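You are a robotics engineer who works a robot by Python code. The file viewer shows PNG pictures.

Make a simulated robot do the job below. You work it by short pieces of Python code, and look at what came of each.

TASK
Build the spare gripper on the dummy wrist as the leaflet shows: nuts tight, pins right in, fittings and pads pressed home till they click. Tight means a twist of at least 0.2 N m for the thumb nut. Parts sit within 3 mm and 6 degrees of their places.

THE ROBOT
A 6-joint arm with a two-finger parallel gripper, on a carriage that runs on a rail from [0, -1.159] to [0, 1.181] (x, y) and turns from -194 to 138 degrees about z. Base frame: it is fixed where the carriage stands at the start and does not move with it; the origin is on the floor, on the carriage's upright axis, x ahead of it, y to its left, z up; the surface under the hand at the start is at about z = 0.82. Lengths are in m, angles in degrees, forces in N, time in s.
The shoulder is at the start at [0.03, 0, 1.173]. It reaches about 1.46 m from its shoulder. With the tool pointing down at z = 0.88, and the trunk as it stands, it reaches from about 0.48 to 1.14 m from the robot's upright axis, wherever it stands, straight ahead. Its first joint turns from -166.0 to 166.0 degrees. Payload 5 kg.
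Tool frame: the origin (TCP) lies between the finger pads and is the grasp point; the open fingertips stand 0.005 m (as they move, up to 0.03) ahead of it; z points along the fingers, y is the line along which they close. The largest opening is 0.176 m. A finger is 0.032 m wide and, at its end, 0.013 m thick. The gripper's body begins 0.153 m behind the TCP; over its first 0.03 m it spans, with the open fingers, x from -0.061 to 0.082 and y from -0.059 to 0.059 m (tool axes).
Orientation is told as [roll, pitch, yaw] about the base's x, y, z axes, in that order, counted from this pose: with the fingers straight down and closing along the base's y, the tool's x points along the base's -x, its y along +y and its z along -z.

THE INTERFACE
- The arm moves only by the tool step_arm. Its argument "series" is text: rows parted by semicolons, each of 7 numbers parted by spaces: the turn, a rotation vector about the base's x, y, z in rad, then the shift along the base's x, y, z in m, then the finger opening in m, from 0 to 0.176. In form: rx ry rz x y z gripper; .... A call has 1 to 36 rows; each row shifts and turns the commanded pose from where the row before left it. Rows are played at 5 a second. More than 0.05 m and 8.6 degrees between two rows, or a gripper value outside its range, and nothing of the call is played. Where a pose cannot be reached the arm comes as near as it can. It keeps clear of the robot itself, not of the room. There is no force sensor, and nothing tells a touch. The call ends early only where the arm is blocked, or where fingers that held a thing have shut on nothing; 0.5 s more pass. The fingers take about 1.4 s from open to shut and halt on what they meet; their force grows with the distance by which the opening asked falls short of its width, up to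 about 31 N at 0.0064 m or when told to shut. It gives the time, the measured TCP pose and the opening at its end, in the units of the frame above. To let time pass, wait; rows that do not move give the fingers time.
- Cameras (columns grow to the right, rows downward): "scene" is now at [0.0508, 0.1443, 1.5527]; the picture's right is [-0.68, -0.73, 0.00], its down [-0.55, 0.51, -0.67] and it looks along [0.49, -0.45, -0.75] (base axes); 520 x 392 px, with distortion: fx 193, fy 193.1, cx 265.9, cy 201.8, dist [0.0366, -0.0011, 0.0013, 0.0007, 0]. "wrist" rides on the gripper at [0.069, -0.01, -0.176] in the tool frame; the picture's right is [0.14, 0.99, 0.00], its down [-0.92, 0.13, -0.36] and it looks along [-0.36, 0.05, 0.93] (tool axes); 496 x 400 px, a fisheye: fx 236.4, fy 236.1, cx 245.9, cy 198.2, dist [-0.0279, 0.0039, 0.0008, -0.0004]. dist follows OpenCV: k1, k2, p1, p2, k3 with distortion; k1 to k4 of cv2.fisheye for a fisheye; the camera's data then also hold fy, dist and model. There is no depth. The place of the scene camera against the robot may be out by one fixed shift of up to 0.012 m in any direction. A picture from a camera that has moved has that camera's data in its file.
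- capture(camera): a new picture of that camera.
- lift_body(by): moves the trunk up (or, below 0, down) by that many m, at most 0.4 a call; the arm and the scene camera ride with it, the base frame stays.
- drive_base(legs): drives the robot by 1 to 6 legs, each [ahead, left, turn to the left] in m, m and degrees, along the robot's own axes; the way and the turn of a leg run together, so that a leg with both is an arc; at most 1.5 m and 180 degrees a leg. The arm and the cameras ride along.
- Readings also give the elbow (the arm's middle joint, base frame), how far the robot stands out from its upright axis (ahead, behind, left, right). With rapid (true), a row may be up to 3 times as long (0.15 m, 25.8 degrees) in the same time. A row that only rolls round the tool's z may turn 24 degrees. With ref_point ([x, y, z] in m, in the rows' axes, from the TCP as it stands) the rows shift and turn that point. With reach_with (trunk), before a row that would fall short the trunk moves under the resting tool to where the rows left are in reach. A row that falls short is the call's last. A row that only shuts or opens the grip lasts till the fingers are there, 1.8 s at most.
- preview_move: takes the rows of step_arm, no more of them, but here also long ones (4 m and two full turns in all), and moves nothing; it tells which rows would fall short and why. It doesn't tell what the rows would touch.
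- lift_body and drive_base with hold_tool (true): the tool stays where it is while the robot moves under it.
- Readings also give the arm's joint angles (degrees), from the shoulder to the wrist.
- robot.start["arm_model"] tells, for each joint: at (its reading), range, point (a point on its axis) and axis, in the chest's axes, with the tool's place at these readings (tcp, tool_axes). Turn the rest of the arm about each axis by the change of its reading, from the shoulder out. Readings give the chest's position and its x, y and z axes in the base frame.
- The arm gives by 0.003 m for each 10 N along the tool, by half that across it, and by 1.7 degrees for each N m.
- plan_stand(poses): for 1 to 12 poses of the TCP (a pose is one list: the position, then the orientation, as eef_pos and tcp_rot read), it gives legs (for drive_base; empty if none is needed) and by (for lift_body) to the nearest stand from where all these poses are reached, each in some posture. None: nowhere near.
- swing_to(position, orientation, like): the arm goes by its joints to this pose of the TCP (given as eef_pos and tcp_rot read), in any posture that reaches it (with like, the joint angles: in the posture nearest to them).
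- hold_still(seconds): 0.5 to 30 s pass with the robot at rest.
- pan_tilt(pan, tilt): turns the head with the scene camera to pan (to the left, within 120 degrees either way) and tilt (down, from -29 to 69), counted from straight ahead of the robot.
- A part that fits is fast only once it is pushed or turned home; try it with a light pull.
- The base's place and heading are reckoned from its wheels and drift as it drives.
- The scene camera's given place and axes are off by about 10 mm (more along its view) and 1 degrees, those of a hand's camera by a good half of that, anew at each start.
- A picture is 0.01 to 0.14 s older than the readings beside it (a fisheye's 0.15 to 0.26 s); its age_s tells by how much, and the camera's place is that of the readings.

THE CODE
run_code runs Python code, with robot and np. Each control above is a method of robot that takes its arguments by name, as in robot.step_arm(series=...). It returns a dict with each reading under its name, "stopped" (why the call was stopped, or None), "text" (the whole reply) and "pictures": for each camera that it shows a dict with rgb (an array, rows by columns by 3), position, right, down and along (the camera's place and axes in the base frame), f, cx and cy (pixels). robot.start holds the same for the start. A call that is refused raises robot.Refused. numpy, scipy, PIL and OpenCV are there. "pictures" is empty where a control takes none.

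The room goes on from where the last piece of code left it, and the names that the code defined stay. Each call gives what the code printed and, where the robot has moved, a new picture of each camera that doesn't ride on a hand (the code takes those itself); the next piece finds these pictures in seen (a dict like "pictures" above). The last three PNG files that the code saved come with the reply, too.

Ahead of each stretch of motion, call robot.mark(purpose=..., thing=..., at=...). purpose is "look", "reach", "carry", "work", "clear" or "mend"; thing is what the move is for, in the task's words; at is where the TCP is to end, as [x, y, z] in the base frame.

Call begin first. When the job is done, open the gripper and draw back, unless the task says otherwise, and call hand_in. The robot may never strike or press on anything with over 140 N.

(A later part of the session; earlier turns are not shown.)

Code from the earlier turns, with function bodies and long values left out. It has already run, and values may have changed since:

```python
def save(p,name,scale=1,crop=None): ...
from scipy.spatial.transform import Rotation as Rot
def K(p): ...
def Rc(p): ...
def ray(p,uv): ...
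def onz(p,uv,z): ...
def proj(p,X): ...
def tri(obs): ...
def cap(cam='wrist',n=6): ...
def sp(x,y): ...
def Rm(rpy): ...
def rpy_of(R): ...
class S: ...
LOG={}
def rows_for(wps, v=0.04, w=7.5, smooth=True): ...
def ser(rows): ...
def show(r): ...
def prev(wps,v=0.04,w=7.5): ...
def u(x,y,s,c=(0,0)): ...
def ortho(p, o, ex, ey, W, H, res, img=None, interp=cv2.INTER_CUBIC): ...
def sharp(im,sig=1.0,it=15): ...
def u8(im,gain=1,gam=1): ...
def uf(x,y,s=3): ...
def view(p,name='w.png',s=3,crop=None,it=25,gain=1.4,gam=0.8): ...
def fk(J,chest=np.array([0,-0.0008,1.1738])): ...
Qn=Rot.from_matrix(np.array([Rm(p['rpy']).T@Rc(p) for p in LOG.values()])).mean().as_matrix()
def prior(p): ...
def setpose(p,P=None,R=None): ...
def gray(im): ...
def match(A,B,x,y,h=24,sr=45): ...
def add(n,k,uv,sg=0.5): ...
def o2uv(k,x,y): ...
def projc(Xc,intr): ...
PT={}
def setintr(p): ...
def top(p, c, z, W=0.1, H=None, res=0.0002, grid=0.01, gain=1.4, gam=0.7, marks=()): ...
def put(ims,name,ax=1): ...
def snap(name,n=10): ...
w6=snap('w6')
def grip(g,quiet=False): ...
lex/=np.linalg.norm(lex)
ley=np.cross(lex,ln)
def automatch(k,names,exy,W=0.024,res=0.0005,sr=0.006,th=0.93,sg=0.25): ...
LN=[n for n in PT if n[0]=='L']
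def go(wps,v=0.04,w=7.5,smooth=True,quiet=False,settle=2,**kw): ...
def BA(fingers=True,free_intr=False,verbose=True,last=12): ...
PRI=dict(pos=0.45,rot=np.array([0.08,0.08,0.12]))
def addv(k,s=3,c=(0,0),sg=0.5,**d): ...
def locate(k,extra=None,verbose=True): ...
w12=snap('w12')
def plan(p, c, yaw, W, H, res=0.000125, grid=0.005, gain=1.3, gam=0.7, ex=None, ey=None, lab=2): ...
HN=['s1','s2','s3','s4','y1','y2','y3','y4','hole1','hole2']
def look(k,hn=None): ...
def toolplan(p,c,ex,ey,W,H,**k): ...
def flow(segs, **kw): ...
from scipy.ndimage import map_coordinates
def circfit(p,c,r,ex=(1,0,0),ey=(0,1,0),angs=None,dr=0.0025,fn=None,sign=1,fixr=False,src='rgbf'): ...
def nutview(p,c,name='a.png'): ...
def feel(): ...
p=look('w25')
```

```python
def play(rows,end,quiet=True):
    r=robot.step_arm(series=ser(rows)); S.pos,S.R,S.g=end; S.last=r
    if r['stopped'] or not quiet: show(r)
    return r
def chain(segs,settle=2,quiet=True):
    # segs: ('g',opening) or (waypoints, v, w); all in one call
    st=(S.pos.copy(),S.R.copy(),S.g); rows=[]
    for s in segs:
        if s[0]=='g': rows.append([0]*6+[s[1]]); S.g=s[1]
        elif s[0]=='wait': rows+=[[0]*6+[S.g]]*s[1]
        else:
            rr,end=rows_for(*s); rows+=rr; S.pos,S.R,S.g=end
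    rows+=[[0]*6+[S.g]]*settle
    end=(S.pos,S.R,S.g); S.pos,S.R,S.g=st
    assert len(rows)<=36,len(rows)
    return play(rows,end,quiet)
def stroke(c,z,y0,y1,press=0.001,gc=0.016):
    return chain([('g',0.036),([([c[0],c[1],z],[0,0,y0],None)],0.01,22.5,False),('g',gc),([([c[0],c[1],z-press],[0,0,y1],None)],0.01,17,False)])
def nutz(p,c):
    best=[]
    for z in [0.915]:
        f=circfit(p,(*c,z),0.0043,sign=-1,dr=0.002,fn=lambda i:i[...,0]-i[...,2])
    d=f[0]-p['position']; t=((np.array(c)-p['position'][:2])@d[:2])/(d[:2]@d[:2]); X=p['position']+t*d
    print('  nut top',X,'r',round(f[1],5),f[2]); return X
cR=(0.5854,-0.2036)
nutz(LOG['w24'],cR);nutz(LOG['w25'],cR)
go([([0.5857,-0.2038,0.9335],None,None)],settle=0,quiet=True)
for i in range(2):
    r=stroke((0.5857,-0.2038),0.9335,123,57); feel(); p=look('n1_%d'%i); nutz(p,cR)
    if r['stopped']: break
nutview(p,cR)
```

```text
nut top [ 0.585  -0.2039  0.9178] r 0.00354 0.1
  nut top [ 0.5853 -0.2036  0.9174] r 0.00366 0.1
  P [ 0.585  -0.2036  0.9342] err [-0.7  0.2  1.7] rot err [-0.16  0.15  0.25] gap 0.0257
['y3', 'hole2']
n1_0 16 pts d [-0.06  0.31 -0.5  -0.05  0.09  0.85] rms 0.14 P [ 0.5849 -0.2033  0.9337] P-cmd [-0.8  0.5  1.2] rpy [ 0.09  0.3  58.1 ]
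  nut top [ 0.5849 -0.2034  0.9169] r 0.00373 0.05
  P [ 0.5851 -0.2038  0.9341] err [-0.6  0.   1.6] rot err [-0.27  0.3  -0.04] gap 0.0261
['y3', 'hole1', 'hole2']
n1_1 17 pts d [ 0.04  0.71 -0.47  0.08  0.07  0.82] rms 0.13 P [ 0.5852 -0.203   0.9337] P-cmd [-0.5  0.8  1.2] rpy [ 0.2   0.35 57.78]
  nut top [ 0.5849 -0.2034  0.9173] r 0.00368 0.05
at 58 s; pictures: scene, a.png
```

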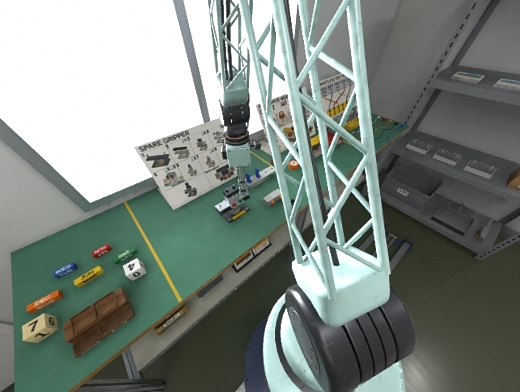

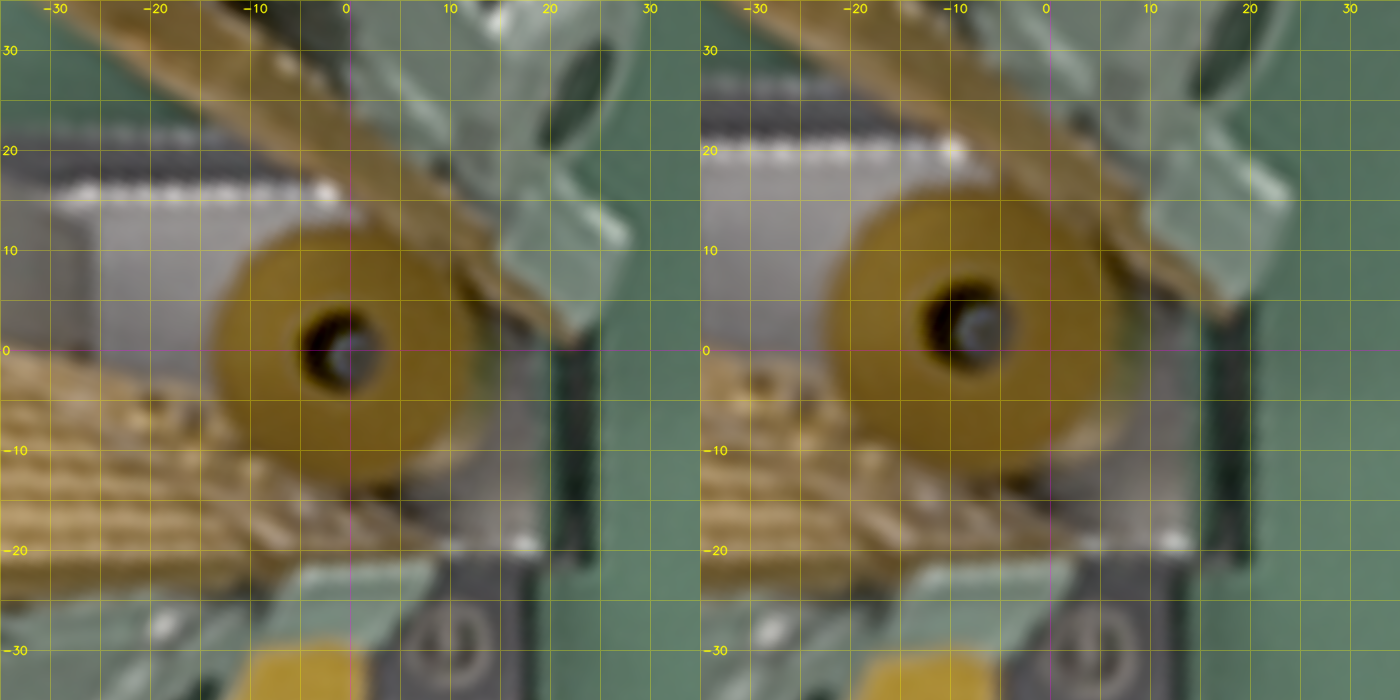

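```python
def stroke(c,z,y0,y1,press=0.001,gc=0.016,settle=3):
    return chain([('g',0.036),([([c[0],c[1],z],[0,0,y0],None)],0.01,22.5,False),('g',gc),([([c[0],c[1],z-press],[0,0,y1],None)],0.01,17,False)],settle=settle)
for i in range(2,5):
    r=stroke((0.5855,-0.2038),0.933,123,57); P,e,a=feel(); p=look('n1_%d'%i); nutz(p,cR)
    if r['stopped'] or a[2]>0.45: break
print(r['t'])
put([plan(LOG[k],(*cR,0.916),0,0.036,0.05,res=0.0001,gain=1.3) for k in ['w25','n1_0','n1_1','n1_%d'%i]],'a.png')
```

```text
P [ 0.5856 -0.2028  0.9334] err [0.1 1.  1.4] rot err [ 0.35 -0.32 -0.05] gap 0.0261
['y3', 'hole1', 'hole2']
n1_2 17 pts d [-0.41 -0.31 -0.55 -0.45  0.4   0.05] rms 0.18 P [ 0.5852 -0.2031  0.9329] P-cmd [-0.3  0.7  0.9] rpy [ 0.02  0.13 57.  ]
  nut top [ 0.585  -0.2035  0.9146] r 0.00371 0.05
  P [ 0.5857 -0.2025  0.9341] err [0.2 1.3 2.1] rot err [ 0.07  0.07 -0.02] gap 0.0261
['y3', 'hole1', 'hole2']
n1_3 17 pts d [-0.31 -0.29 -0.5  -0.08  0.15  0.07] rms 0.13 P [ 0.5854 -0.2028  0.9336] P-cmd [-0.1  1.   1.6] rpy [ 0.18  0.13 57.05]
  nut top [ 0.5849 -0.2034  0.9157] r 0.00354 0.1
  P [ 0.5854 -0.2032  0.9353] err [-0.1  0.6  3.3] rot err [-0.08 -0.14 -0.11] gap 0.0262
['y3', 'hole1', 'hole2']
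n1_4 17 pts d [-0.27  0.15 -0.79  0.03  0.16 -0.02] rms 0.11 P [ 0.5851 -0.2031  0.9346] P-cmd [-0.4  0.7  2.6] rpy [-0.02  0.06 56.87]
  nut top [ 0.585  -0.2035  0.915 ] r 0.00368 0.05
69.6
at 70 s; pictures: scene, a.png
```

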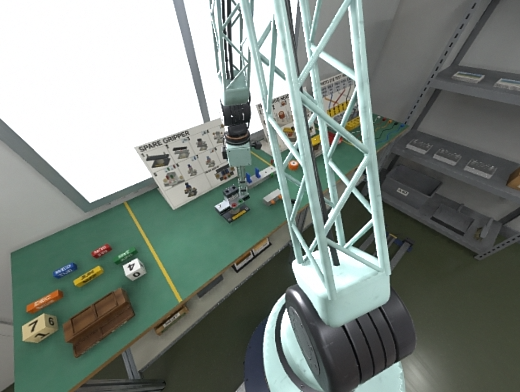

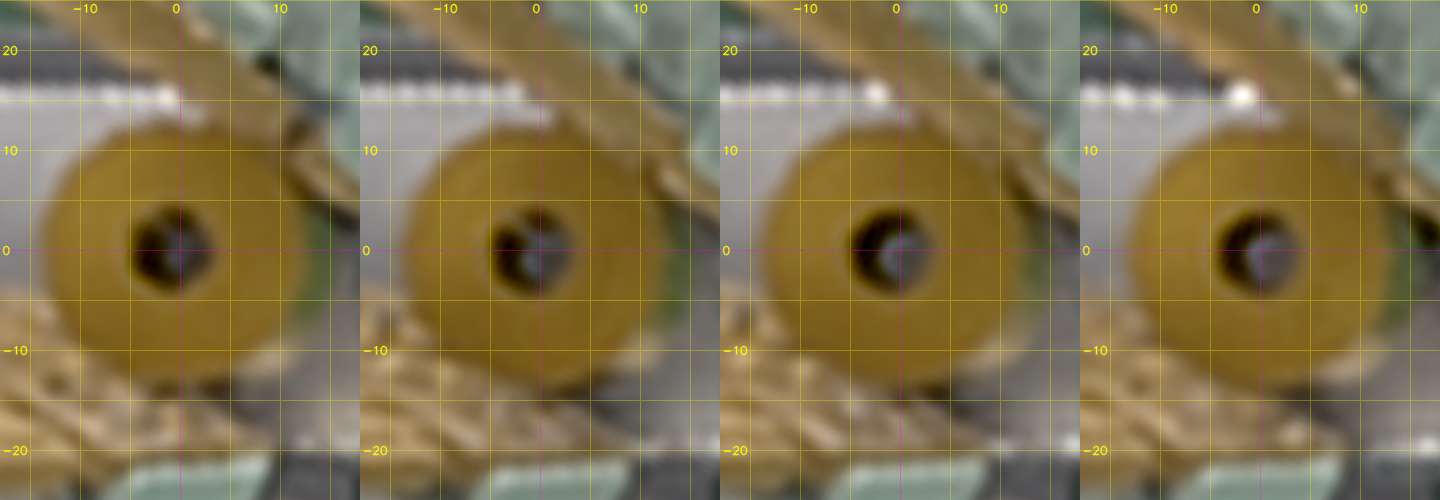

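```python
ks=['w25']+['n1_%d'%i for i in range(5)]
ims_=[plan(LOG[k],(*cR,0.9155),0,0.044,0.044,res=0.00008,gain=1.5,gam=1.0,grid=0.02) for k in ks]
put([np.hstack(ims_[:3]),np.hstack(ims_[3:])],'a.png',0)
for k in ks: print(k,LOG[k]['P3'][:,2],LOG[k]['J'],LOG[k]['rpy'])
# polygon count from the free nut
def radial(p,c,r,A,fn,dr=0.002):
    g=fn(p['rgbf']);rs=r+np.arange(-dr,dr,0.00002);A=np.radians(A);D=np.c_[np.cos(A),np.sin(A),0*A]
    uv=proj(p,(np.array(c)+rs[None,:,None]*D[:,None,:]).reshape(-1,3));v=map_coordinates(g,[uv[:,1],uv[:,0]],order=3).reshape(len(A),-1)
    return rs[np.gradient(v,axis=1).argmin(1)]
A=np.arange(30,260,1.)
for k in ['w20','w21']:
    re=radial(LOG[k],PT['nut1'],0.014,A,lambda i:i[...,0]-i[...,2]); re-=np.polyval(np.polyfit(A,re,4),A)
    print(k,[(n,round(abs(np.mean(re*np.exp(1j*n*np.radians(A))))*2e6)) for n in range(8,34,2)])
```

```text
w25 [0.9342 0.9355 0.9341] [20.1, 32.9, 0.0, 127.4, 0.1, 19.7, -78.3] [ 0.  -0.2 58. ]
n1_0 [0.9343 0.9344 0.9341] [20.0, 32.9, 0.0, 127.4, -0.7, 19.8, -76.6] [ 0.   0.2 57.3]
n1_1 [0.934  0.934  0.9344] [19.9, 32.9, 0.0, 127.3, -1.1, 20.0, -75.8] [ 0.1  0.4 57. ]
n1_2 [0.9337 0.9332 0.9334] [20.2, 32.9, 0.0, 127.6, 1.3, 19.4, -78.4] [-0.1 -0.4 56.9]
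n1_3 [0.9343 0.9339 0.9341] [20.0, 32.9, 0.0, 127.4, 0.0, 19.8, -77.0] [ 0.1  0.  57. ]
n1_4 [0.9358 0.9355 0.9348] [20.1, 32.8, 0.0, 127.5, 0.0, 19.6, -77.0] [-0.2  0.1 56.9]
w20 [(8, 25), (10, 9), (12, 19), (14, 45), (16, 3), (18, 12), (20, 6), (22, 9), (24, 12), (26, 7), (28, 4), (30, 11), (32, 8)]
w21 [(8, 40), (10, 15), (12, 10), (14, 63), (16, 9), (18, 13), (20, 21), (22, 14), (24, 20), (26, 4), (28, 9), (30, 2), (32, 11)]
at 70 s; pictures: a.png
```

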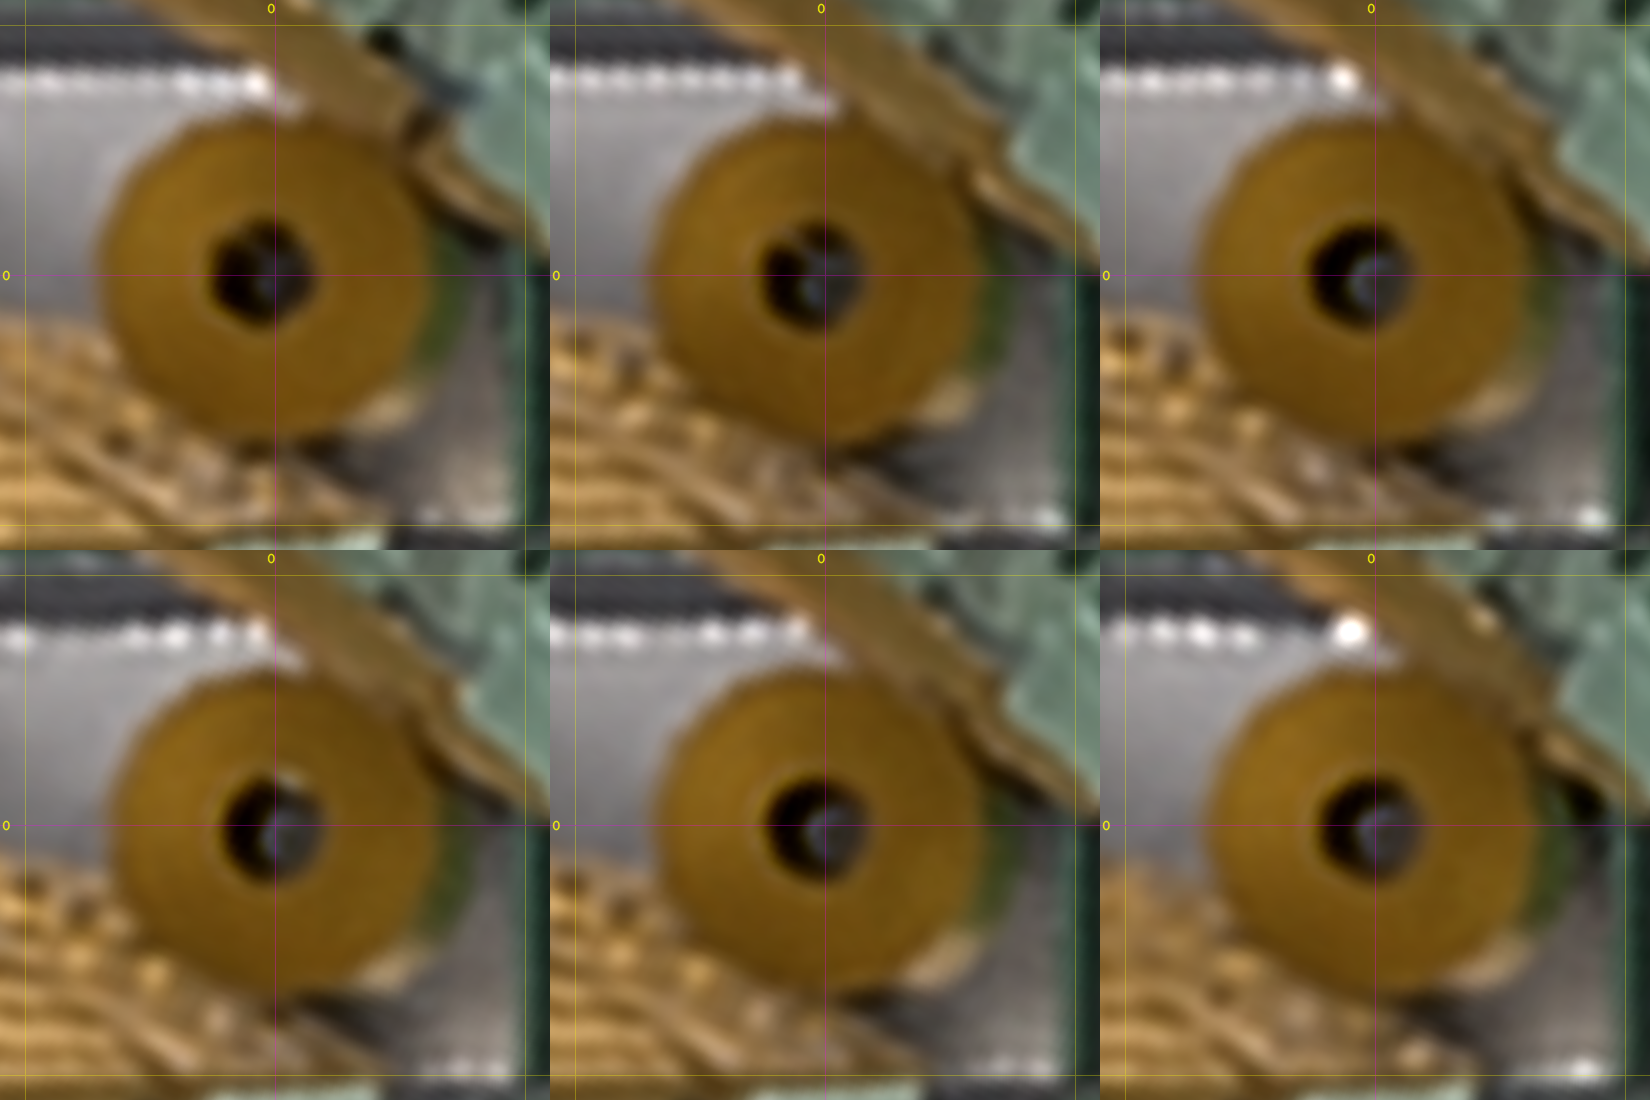

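```python
def phase(p,X,A=np.arange(25,155,1.)):
    re=radial(p,X,0.0135,A,lambda i:i[...,0]-i[...,2]); re-=np.polyval(np.polyfit(A,re,3),A); z=np.mean(re*np.exp(1j*14*np.radians(A)))
    return round(abs(z)*2e6),round(np.degrees(np.angle(z))/14%25.714,1)
for k in ks: print(k,phase(LOG[k],nutz(LOG[k],cR)))
for i in range(5,8):
    r=stroke((0.5855,-0.2038),0.932,123,57); P,e,a=feel(); p=look('n1_%d'%i); print(phase(p,nutz(p,cR)))
    if r['stopped'] or a[2]>0.4: break
```

```text
nut top [ 0.5853 -0.2036  0.9174] r 0.00366 0.1
w25 (231, np.float64(11.3))
  nut top [ 0.5849 -0.2034  0.9169] r 0.00373 0.05
n1_0 (134, np.float64(15.1))
  nut top [ 0.5849 -0.2034  0.9173] r 0.00368 0.05
n1_1 (86, np.float64(8.0))
  nut top [ 0.585  -0.2035  0.9146] r 0.00371 0.05
n1_2 (122, np.float64(0.7))
  nut top [ 0.5849 -0.2034  0.9157] r 0.00354 0.1
n1_3 (231, np.float64(9.5))
  nut top [ 0.585  -0.2035  0.915 ] r 0.00368 0.05
n1_4 (118, np.float64(22.9))
  P [ 0.5851 -0.2034  0.9334] err [-0.4  0.4  2.4] rot err [ 0.04  0.11 -0.21] gap 0.0269
['y3', 'hole1', 'hole2']
n1_5 17 pts d [ 0.03  0.09 -0.32  0.02  0.08 -0.04] rms 0.11 P [ 0.5851 -0.2033  0.9331] P-cmd [-0.4  0.5  2.1] rpy [ 0.19  0.06 56.75]
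  nut top [ 0.5849 -0.2034  0.9149] r 0.00364 0.05
(125, np.float64(21.2))
  P [ 0.5849 -0.2032  0.9344] err [-0.6  0.6  3.4] rot err [-0.33  0.23  0.39] gap 0.0269
['y3', 'hole1', 'hole2']
n1_6 17 pts d [ 0.2  -0.14 -0.27  0.23  0.   -0.24] rms 0.12 P [ 0.5851 -0.2033  0.9341] P-cmd [-0.4  0.5  3.1] rpy [ 0.14  0.21 57.15]
  nut top [ 0.5851 -0.2035  0.916 ] r 0.00366 0.05
(224, np.float64(8.0))
  P [ 0.5846 -0.203   0.9338] err [-0.9  0.8  2.8] rot err [ 0.9  -0.55  0.17] gap 0.0269
['y3']
n1_7 13 pts d [-0.31 -0.69 -2.21 -1.43  0.57 -0.12] rms 0.25 P [ 0.5843 -0.2037  0.9316] P-cmd [-1.2  0.1  0.6] rpy [-0.26  0.46 57.05]
  nut top [ 0.5846 -0.2033  0.9109] r 0.00367 0.05
(262, np.float64(23.7))
at 81 s; pictures: scene
```

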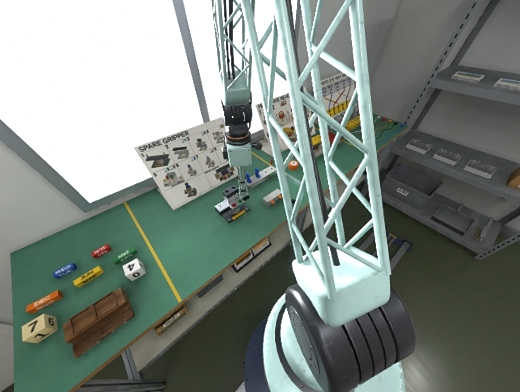

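```python
qs=[robot.capture(camera='wrist') for i in range(5)]
for q in qs: print(q.keys(),q['pictures']['wrist']['position'],q['pictures']['wrist']['along'],q['pictures']['wrist']['age_s'])
print(S.last['text']); print(p['P3'],p['rpy'],rpy_of(p['rawR']@Qn.T),rpy_of(fk(p['J'])[1]))
p=look('n1_7b'); print(phase(p,nutz(p,cR))); view(p)
ks=['n1_%d'%i for i in range(3,8)]+['n1_7b']
ims_=[plan(LOG[k],(*cR,0.9155),0,0.066,0.066,res=0.00012,gain=1.5,gam=1.0,grid=0.02) for k in ks]
put([np.hstack(ims_[:3]),np.hstack(ims_[3:])],'a.png',0)
```

```text
dict_keys(['stopped', 'text', 'taken', 'pictures']) [ 0.553  -0.2697  1.1087] [ 0.1612  0.3436 -0.9252] 0.237
dict_keys(['stopped', 'text', 'taken', 'pictures']) [ 0.553  -0.2697  1.1087] [ 0.1612  0.3436 -0.9252] 0.237
dict_keys(['stopped', 'text', 'taken', 'pictures']) [ 0.553  -0.2697  1.1087] [ 0.1612  0.3436 -0.9252] 0.237
dict_keys(['stopped', 'text', 'taken', 'pictures']) [ 0.553  -0.2697  1.1087] [ 0.1612  0.3436 -0.9252] 0.237
dict_keys(['stopped', 'text', 'taken', 'pictures']) [ 0.553  -0.2697  1.1087] [ 0.1612  0.3436 -0.9252] 0.237
t: 81.1
eef_pos: [0.5851, -0.2031, 0.9344]
tcp_rot: [0.0, -1.1, 57.1]
finger_gap: 0.0269
joint angles: [20.5, 32.9, 0.0, 127.6, 2.9, 19.4, -80.5]
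elbow: [0.3977, -0.1373, 1.6959]
joints allow a turn about the tool's z of: [250.0, -90.0]
trunk travel left (down, up): [-0.14, 0.21]
robot x, y, heading: [0.0016, 0.0011, -0.2]
stands out: [0.655, 0.247, 1.411, 1.389]
chest position: [0.0003, -0.001, 1.173]
chest axes: [[1.0, -0.0007, 0.0003], [0.0007, 1.0, 0.0005], [-0.0003, -0.0005, 1.0]]
head pan, tilt: [-42.9, 48.2]
[[ 0.5851 -0.2031  0.9344]
 [ 0.5835 -0.2034  0.9335]
 [ 0.5853 -0.2025  0.9334]] [ 0.  -1.1 57.1] [ 0.0136 -1.0931 57.1422] [ 0.082  -0.9659 57.2632]
['y3']
n1_7b 13 pts d [-0.31 -0.68 -2.2  -1.43  0.57 -0.12] rms 0.25 P [ 0.5843 -0.2037  0.9316] P-cmd [-1.2  0.1  0.6] rpy [-0.26  0.46 57.05]
  nut top [ 0.5846 -0.2033  0.9108] r 0.00366 0.05
(194, np.float64(22.7))
at 81 s; pictures: w.png, a.png
```

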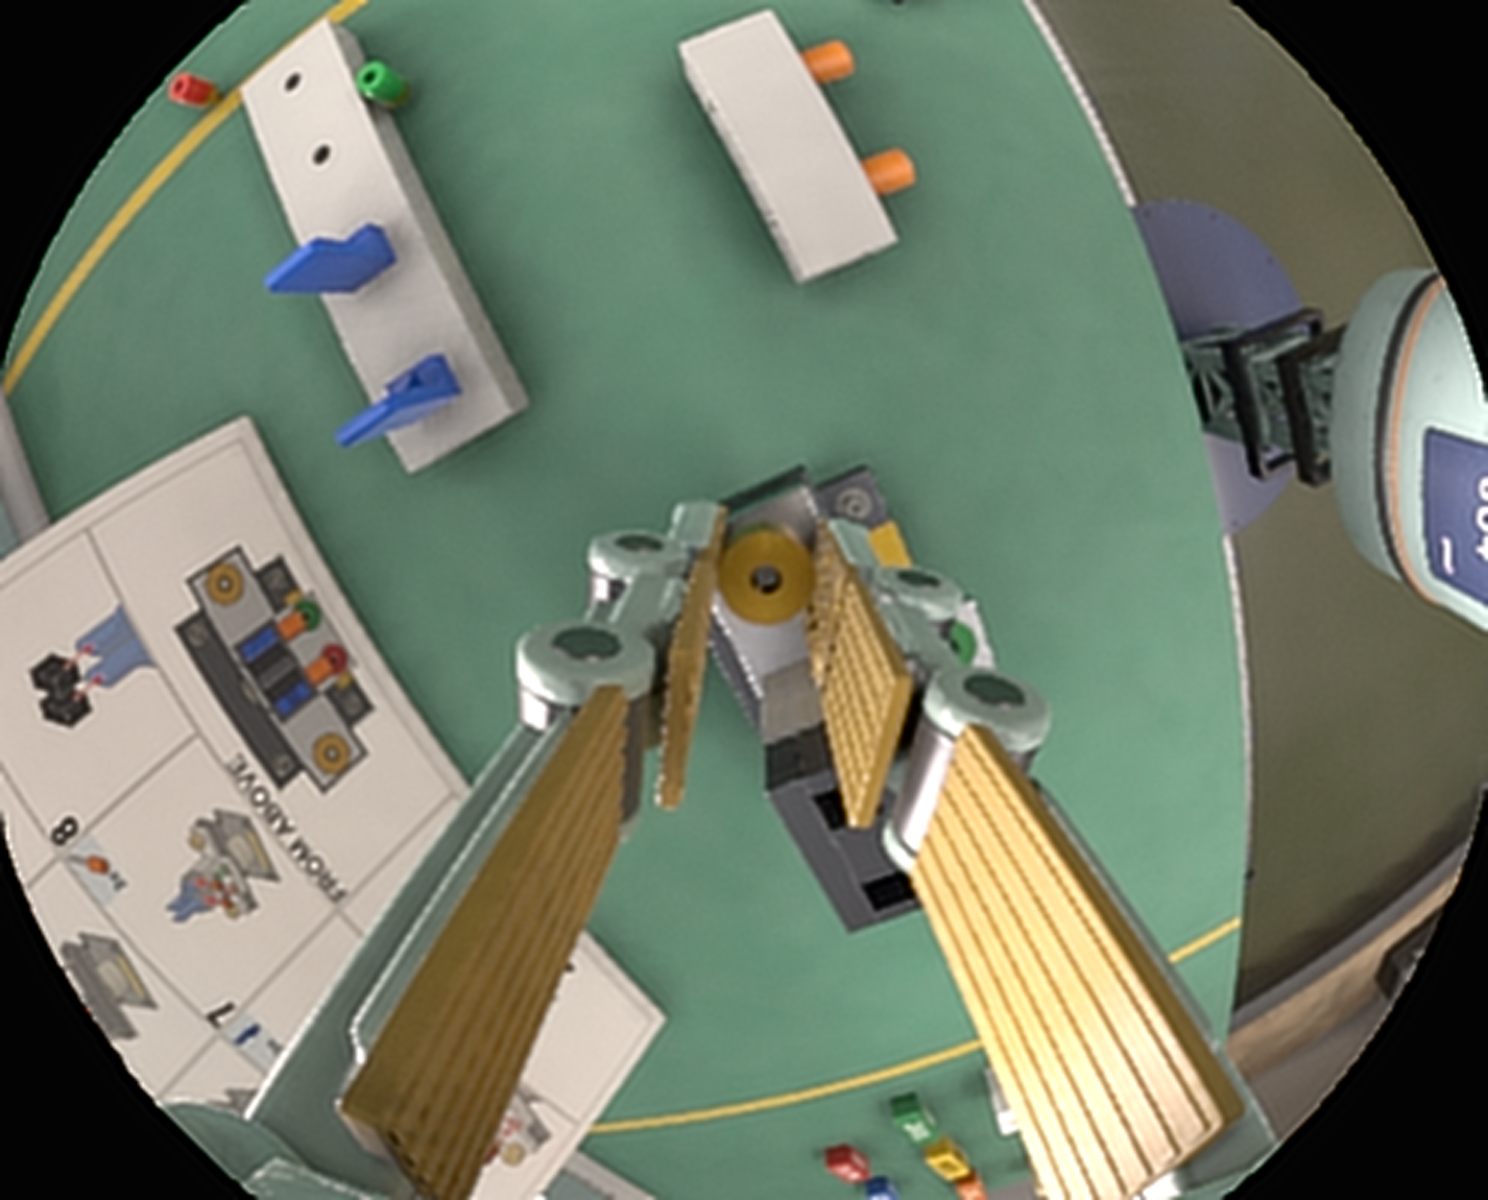

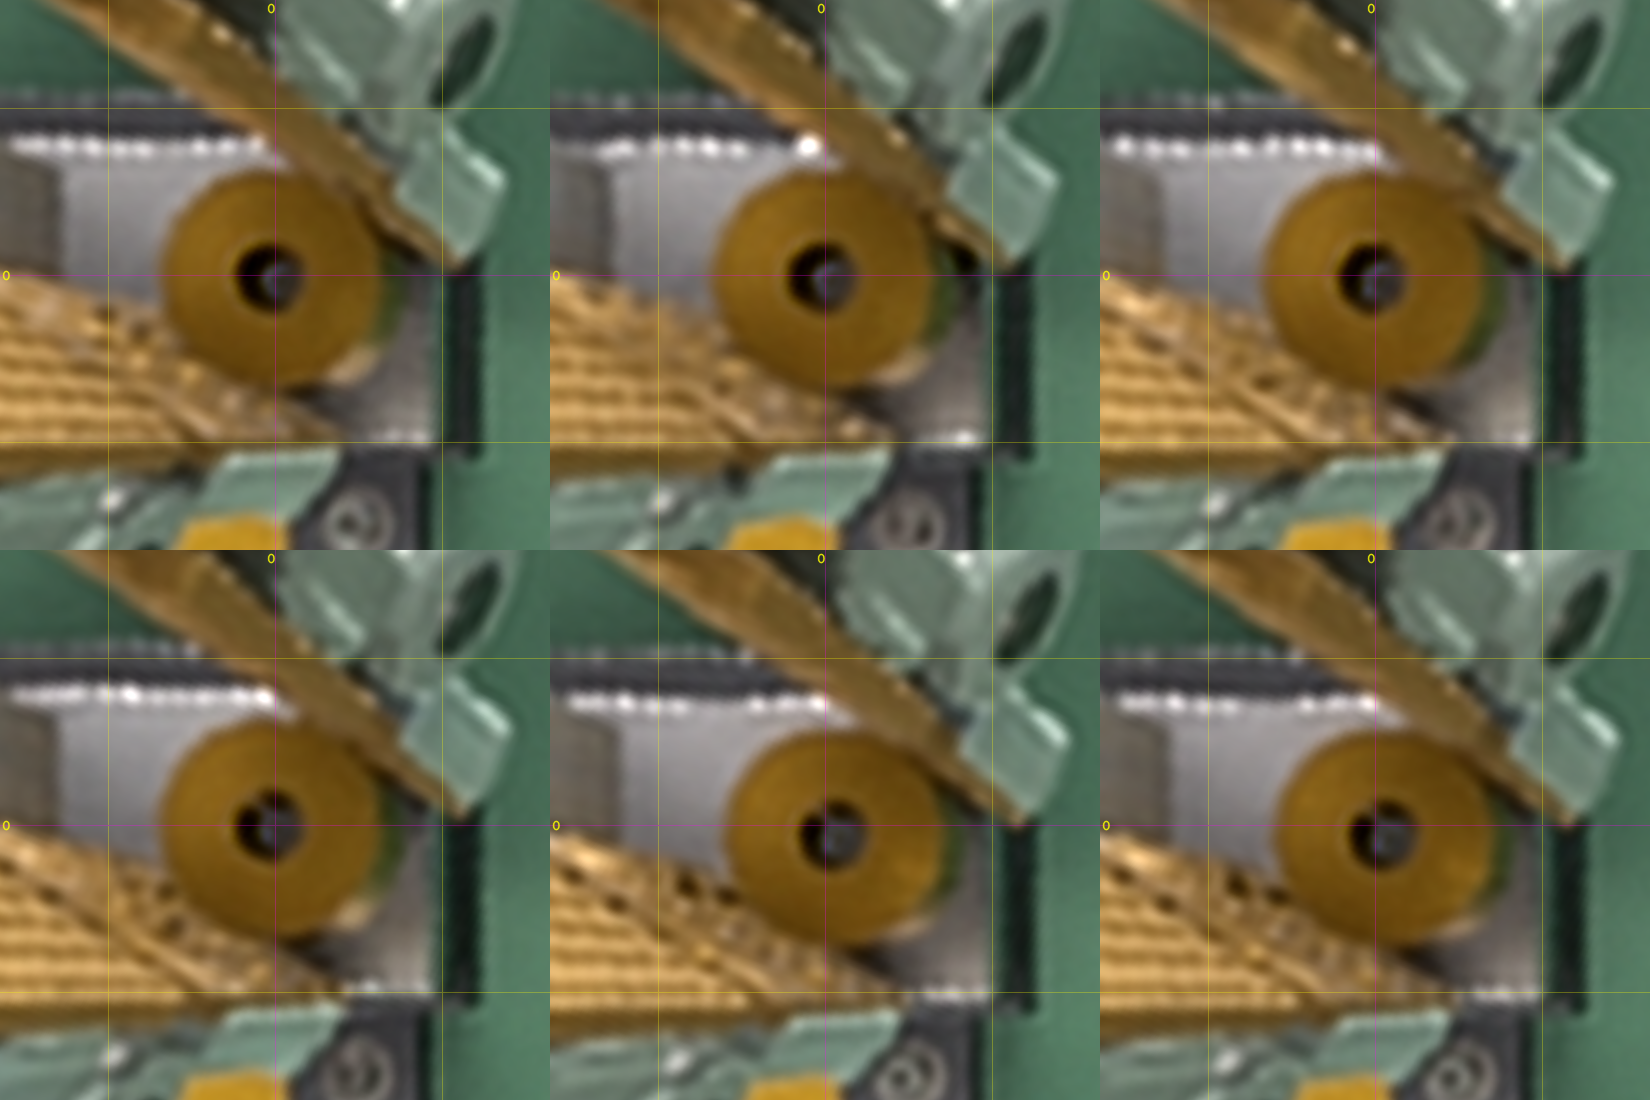

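```python
chain([('g',0.036),([([0.5854,-0.2038,0.932],[0,0,85],None)],0.01,15,False)],settle=3); feel()
p=look('n1_open'); print(phase(p,nutz(p,cR)))
chain([('g',0.016)],settle=1); feel()
for y in (83,81,78):
    chain([([(None,[0,0,y],None)],0.01,1.5,False)],settle=0); feel(); print(S.last['t'],S.last['tcp_rot'],S.last['joint angles'])
put([plan(p,(*cR,0.9155),0,0.066,0.066,res=0.00008,gain=1.3,gam=0.8)],'a.png')
```

```text
P [ 0.5851 -0.2028  0.9345] err [-0.3  1.   2.5] rot err [-0.12 -0.04  0.22] gap 0.036
[]
n1_open 15 pts d [-0.17 -0.1  -0.46  0.01  0.09  0.03] rms 0.08 P [ 0.5849 -0.2029  0.9341] P-cmd [-0.5  0.9  2.1] rpy [ 0.05  0.12 85.26]
  nut top [ 0.5848 -0.2037  0.9153] r 0.00368 0.06
(45, np.float64(16.3))
  P [ 0.5849 -0.2027  0.9346] err [-0.5  1.1  2.6] rot err [-0.07  0.    0.07] gap 0.0269
  P [ 0.5852 -0.2028  0.9352] err [-0.2  1.   3.2] rot err [-0.12  0.04  0.2 ] gap 0.0269
84.3 [0.1, 0.1, 83.2] [20.0, 32.8, 0.0, 127.4, -0.3, 19.8, -102.9]
  P [ 0.5854 -0.2029  0.9347] err [-0.   0.9  2.7] rot err [-0.06  0.12  0.37] gap 0.0269
84.9 [0.1, 0.1, 81.3] [20.0, 32.8, 0.0, 127.4, -0.4, 19.9, -101.0]
  P [ 0.5851 -0.203   0.9347] err [-0.3  0.8  2.7] rot err [-0.11  0.18  0.26] gap 0.0269
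85.5 [0.2, 0.2, 78.2] [20.0, 32.8, 0.0, 127.3, -0.4, 20.0, -97.9]
at 85 s; pictures: scene, a.png
```

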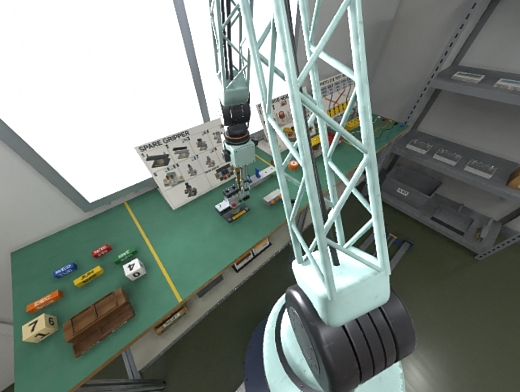

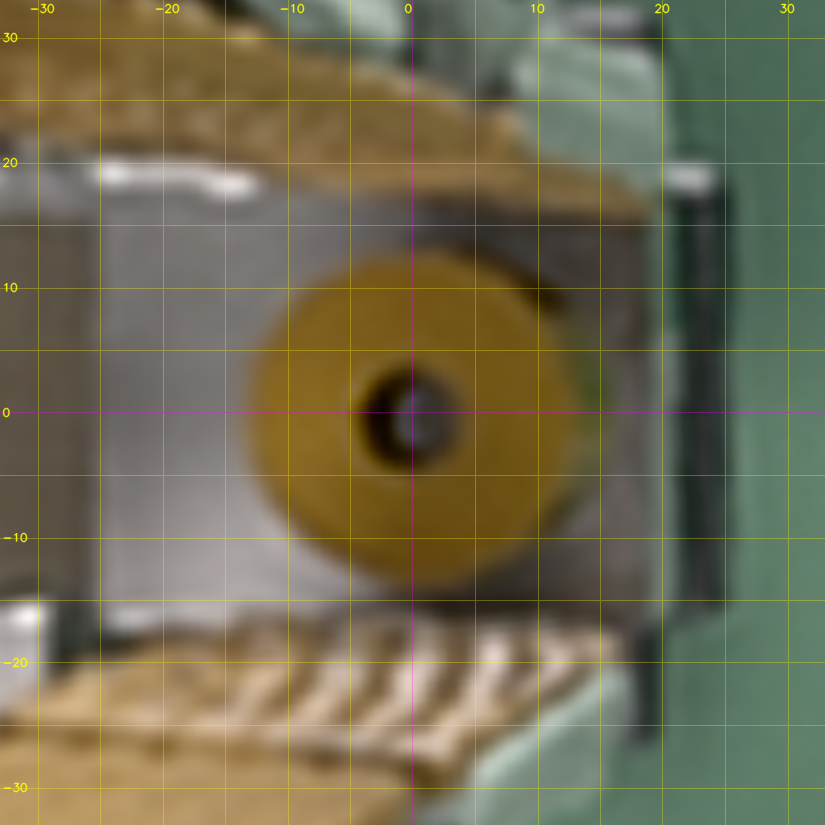

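```python
PRI0=dict(PRI)
ks=['w24','w25']+['n1_%d'%i for i in range(8)]+['n1_open']
def prof(p,X0,du,dv,us,vs,fn=gray):
    g=fn(p['rgbf']);X=np.array(X0)+us[None,:,None]*np.array(du,float)+vs[:,None,None]*np.array(dv,float)
    uv=proj(p,X.reshape(-1,3));return map_coordinates(g,[uv[:,1],uv[:,0]],order=3).reshape(len(vs),len(us)).mean(0)
def edge(p,X0,du,dv,ur,vr,sign=0,fn=gray):
    us=np.arange(ur[0],ur[1],0.00002);d=np.gradient(prof(p,X0,du,dv,us,np.linspace(vr[0],vr[1],40),fn)); d=np.abs(d) if sign==0 else d*sign
    return us[d.argmax()]
for k in ks:
    PRI.update(pos=2.5,rot=np.array([1,1,1.])); p=LOG[k]
    automatch(k,LN,(lex,ley)); automatch(k,HN,(np.array([0,-1.,0]),np.array([-1.,0,0])),W=0.016,sr=0.004,th=0.85,sg=0.35); locate(k,verbose=False)
    h=circfit(p,(*cR,0.915),0.004,sign=-1,dr=0.002,fn=lambda i:i[...,0]-i[...,2])
    o=circfit(p,(*cR,0.915),0.0135,angs=np.arange(45,135,2),fixr=True,fn=lambda i:i[...,0]-i[...,2])
    e1=edge(p,(0.585,-0.2036,0.8775),(0,-1,0),(1,0,0),(0.014,0.022),(-0.018,-0.002) if k!='w24' else (0,0.018),sign=1)
    print(k,(p['P']*1000).round(1),rpy_of(p['R']).round(2),'hole',((h[0][:2]-cR)*1000).round(2),'rim y',((o[0][1]-cR[1])*1000).round(2),'edge',round(e1*1000,2),'hole-edge',round((h[0][1]-cR[1]+e1)*1000,2),'rim-edge',round((o[0][1]-cR[1]+e1)*1000,2))
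PRI.update(PRI0)
p=LOG['n1_open']
put([plan(p,(0.585,-0.2175,0.89),0,0.06,0.07,res=0.0001,ex=[-1,0,0],ey=[0,0,-1]),plan(LOG['w20'],(0.57,-0.2175,0.89),0,0.06,0.07,res=0.0001,ex=[-1,0,0],ey=[0,0,-1])],'a.png')
put([plan(w12,PT['nut1']+[0,0.0135,0],0,0.05,0.05,res=0.0001,ex=[-1,0,0],ey=[0,0,-1]),plan(w6,PT['nut1']+np.array([0.6,0.8,0])*0.0135,0,0.05,0.05,res=0.0001,ex=[-.8,.6,0],ey=[0,0,-1]),plan(LOG['w20'],PT['nut2']+np.array([0.68,0.73,0])*0.0135,0,0.05,0.05,res=0.0001,ex=[-.73,.68,0],ey=[0,0,-1])],'b.png')
```

```text
w24 [ 585.4 -203.5  935.2] [  0.51  -0.15 120.19] hole [-0.71  0.47] rim y 0.34 edge 15.98 hole-edge 16.45 rim-edge 16.32
w25 [ 585.2 -203.4  934.5] [-0.03  0.06 58.56] hole [0.21 0.76] rim y 0.3 edge 17.14 hole-edge 17.9 rim-edge 17.44
n1_0 [ 585.1 -203.4  934.2] [ 0.19  0.4  58.15] hole [-0.04  0.83] rim y 0.45 edge 17.06 hole-edge 17.89 rim-edge 17.51
n1_1 [ 585.3 -203.5  934. ] [ 0.36  0.28 57.89] hole [-0.1   0.65] rim y 0.34 edge 16.98 hole-edge 17.63 rim-edge 17.32
n1_2 [ 585.5 -202.8  933.7] [ 0.15  0.41 56.96] hole [-0.04  0.55] rim y 0.03 edge 17.04 hole-edge 17.59 rim-edge 17.07
n1_3 [ 585.6 -202.9  934.3] [ 0.33  0.24 57.09] hole [-0.23  0.51] rim y -0.08 edge 17.1 hole-edge 17.61 rim-edge 17.02
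n1_4 [ 585.3 -203.1  935. ] [ 0.1   0.11 56.89] hole [-0.16  0.28] rim y -0.26 edge 17.06 hole-edge 17.34 rim-edge 16.8
n1_5 [ 585.3 -203.2  933.5] [ 0.29  0.14 56.74] hole [-0.3  0.4] rim y -0.01 edge 17.04 hole-edge 17.44 rim-edge 17.03
n1_6 [ 585.1 -203.7  934.1] [ 0.21  0.06 57.21] hole [-0.22  0.17] rim y -0.24 edge 17.0 hole-edge 17.17 rim-edge 16.76
n1_7 [ 585.3 -203.2  933.4] [-0.    1.16 57.  ] hole [-0.31 -0.07] rim y -0.48 edge 17.1 hole-edge 17.03 rim-edge 16.62
n1_open [ 585.3 -203.5  934.5] [ 0.23  0.03 85.39] hole [-0.2  -0.33] rim y -0.53 edge 17.42 hole-edge 17.09 rim-edge 16.89
at 85 s; pictures: a.png, b.png
```

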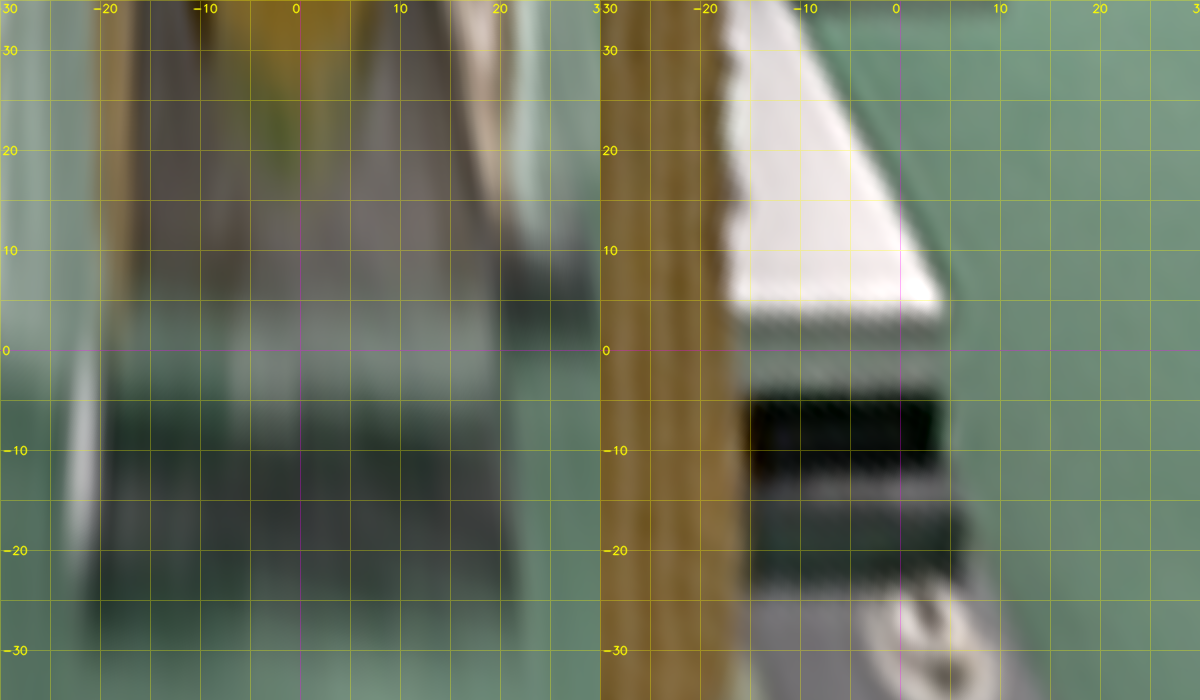

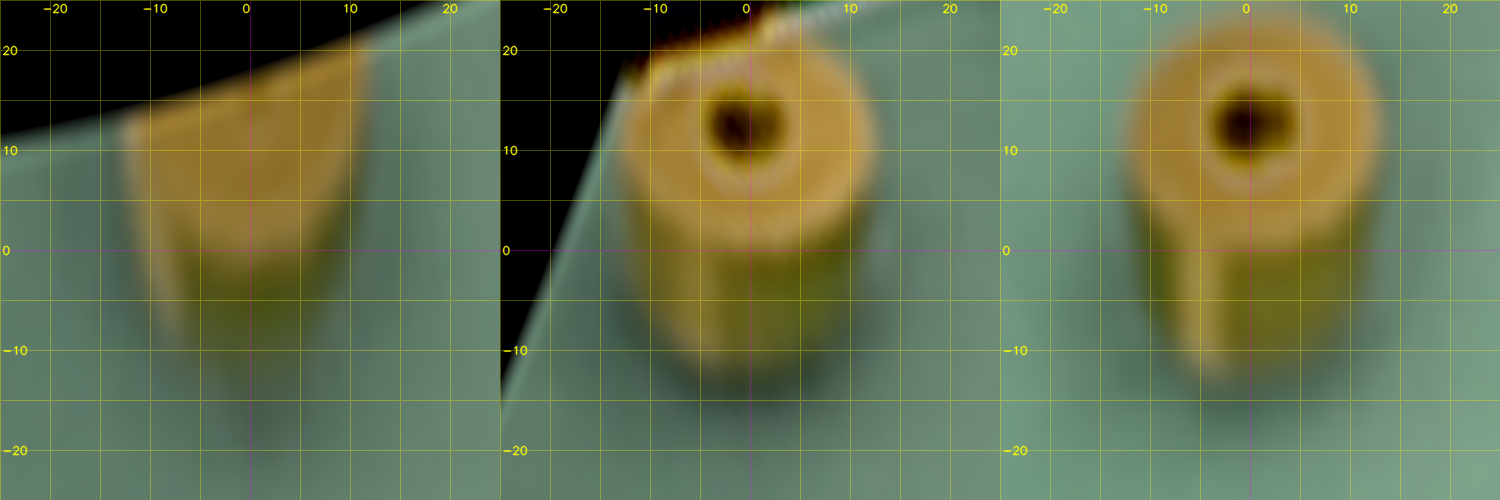

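```python
def stroke(c,z,y0,y1,gc=0.016,settle=1):
    return chain([('g',0.036),([([c[0],c[1],z],[0,0,y0],None)],0.01,22.5,True),('g',gc),([(None,[0,0,y1],None)],0.01,17,True)],settle=settle)
def nutm(k,c=cR,sgn=1):
    PRI.update(pos=2.5,rot=np.array([1,1,1.])); p=snap(k)
    automatch(k,LN,(lex,ley)); automatch(k,HN,(np.array([0,-1.,0]),np.array([-1.,0,0])),W=0.016,sr=0.004,th=0.85,sg=0.35); locate(k,verbose=False); PRI.update(PRI0)
    h=circfit(p,(*c,0.915),0.004,sign=-1,dr=0.002,fn=lambda i:i[...,0]-i[...,2])
    o=circfit(p,(*c,0.915),0.0135,angs=np.arange(45,135,2),fixr=True,fn=lambda i:i[...,0]-i[...,2])
    print(k,(p['P']*1000).round(1),rpy_of(p['R']).round(2),'hole',((h[0][:2]-c)*1000).round(2),'rim y',((o[0][1]-c[1])*1000).round(2))
    return p
chain([([(None,[0,0,57],None)],0.01,10,True)],settle=1); feel()
for i in range(8,12):
    r=stroke((0.5854,-0.2040),0.931,123,57); P,e,a=feel(); p=nutm('n1_%d'%i)
    if r['stopped'] or a[2]>0.6 or np.abs(a[:2]).max()>1.2: break
ks=['n1_%d'%j for j in range(i-3,i+1)]
put([plan(LOG[k],(*cR,0.9155),0,0.044,0.05,res=0.0001,gain=1.5,gam=1.0,grid=0.02) for k in ks],'a.png')
```

```text
P [ 0.5853 -0.2031  0.9344] err [-0.1  0.7  2.4] rot err [-0.37  0.04 -0.16] gap 0.0269
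  P [ 0.5846 -0.2037  0.933 ] err [-0.8  0.3  2. ] rot err [-0.19  0.13 -0.22] gap 0.0259
n1_8 [ 583.1 -205.1  932.7] [ 0.1   0.83 57.07] hole [-2.45 -1.72] rim y -2.44
  P [ 0.5847 -0.2035  0.933 ] err [-0.7  0.5  2. ] rot err [-0.06  0.15 -0.16] gap 0.0259
n1_9 [ 585.2 -203.3  933.1] [ 0.29  0.26 57.98] hole [-0.26  0.35] rim y -0.16
  P [ 0.5852 -0.2035  0.9332] err [-0.2  0.5  2.2] rot err [-0.05  0.17 -0.16] gap 0.0265
n1_10 [ 585.1 -203.5  932.6] [ 0.32  0.22 56.86] hole [-0.39  0.02] rim y -0.58
  P [ 0.5852 -0.2037  0.9347] err [-0.2  0.3  3.7] rot err [0.01 0.18 0.24] gap 0.0267
n1_11 [ 585.  -203.8  934.2] [ 0.4   0.2  57.22] hole [-0.35 -0.14] rim y -0.8
at 103 s; pictures: scene, a.png
```

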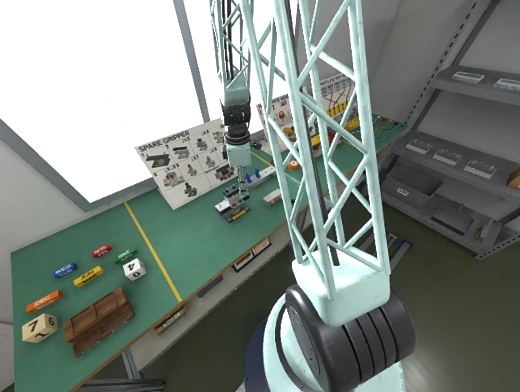

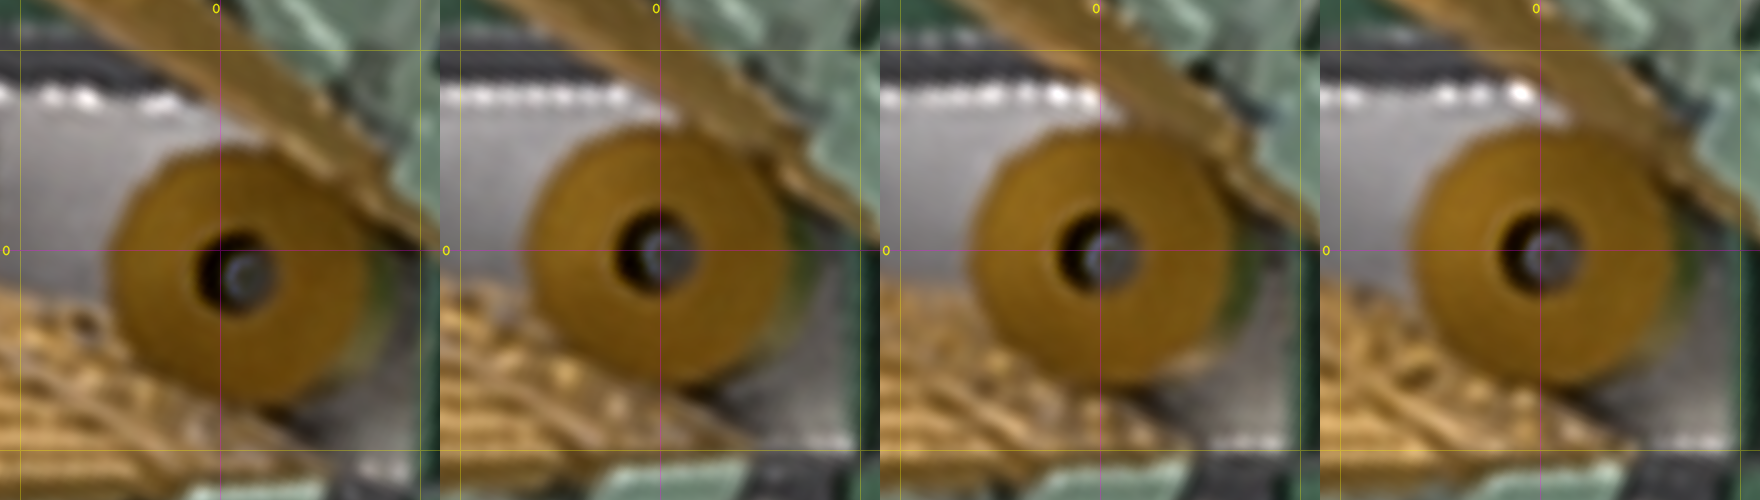

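```python
for i in range(12,15):
    r=stroke((0.5854,-0.2040),0.929,123,57,settle=2); P,e,a=feel(); p=nutm('n1_%d'%i)
    if r['stopped'] or a[2]>0.6 or np.abs(a[:2]).max()>1.2: break
ks=['n1_%d'%j for j in range(i-3,i+1)]
put([plan(LOG[k],(*cR,0.9155),0,0.044,0.05,res=0.0001,gain=1.5,gam=1.0,grid=0.02) for k in ks],'a.png')
```

```text
P [ 0.5854 -0.2036  0.9317] err [-0.   0.4  2.7] rot err [-0.01 -0.06 -0.05] gap 0.0267
n1_12 [ 585.1 -203.5  931.4] [ 0.17  0.16 57.02] hole [-0.44 -0.2 ] rim y -0.76
  P [ 0.5851 -0.2039  0.9312] err [-0.3  0.1  2.2] rot err [-0.17  0.15  0.01] gap 0.0267
n1_13 [ 585.  -203.6  931. ] [ 0.2   0.34 56.97] hole [-0.53 -0.41] rim y -0.91
  P [ 0.5852 -0.2033  0.9307] err [-0.2  0.7  1.7] rot err [-0.07 -0.02  0.18] gap 0.0263
n1_14 [ 585.1 -203.5  931. ] [ 0.1  -0.17 57.51] hole [-0.45 -0.39] rim y -1.26
at 115 s; pictures: scene, a.png
```

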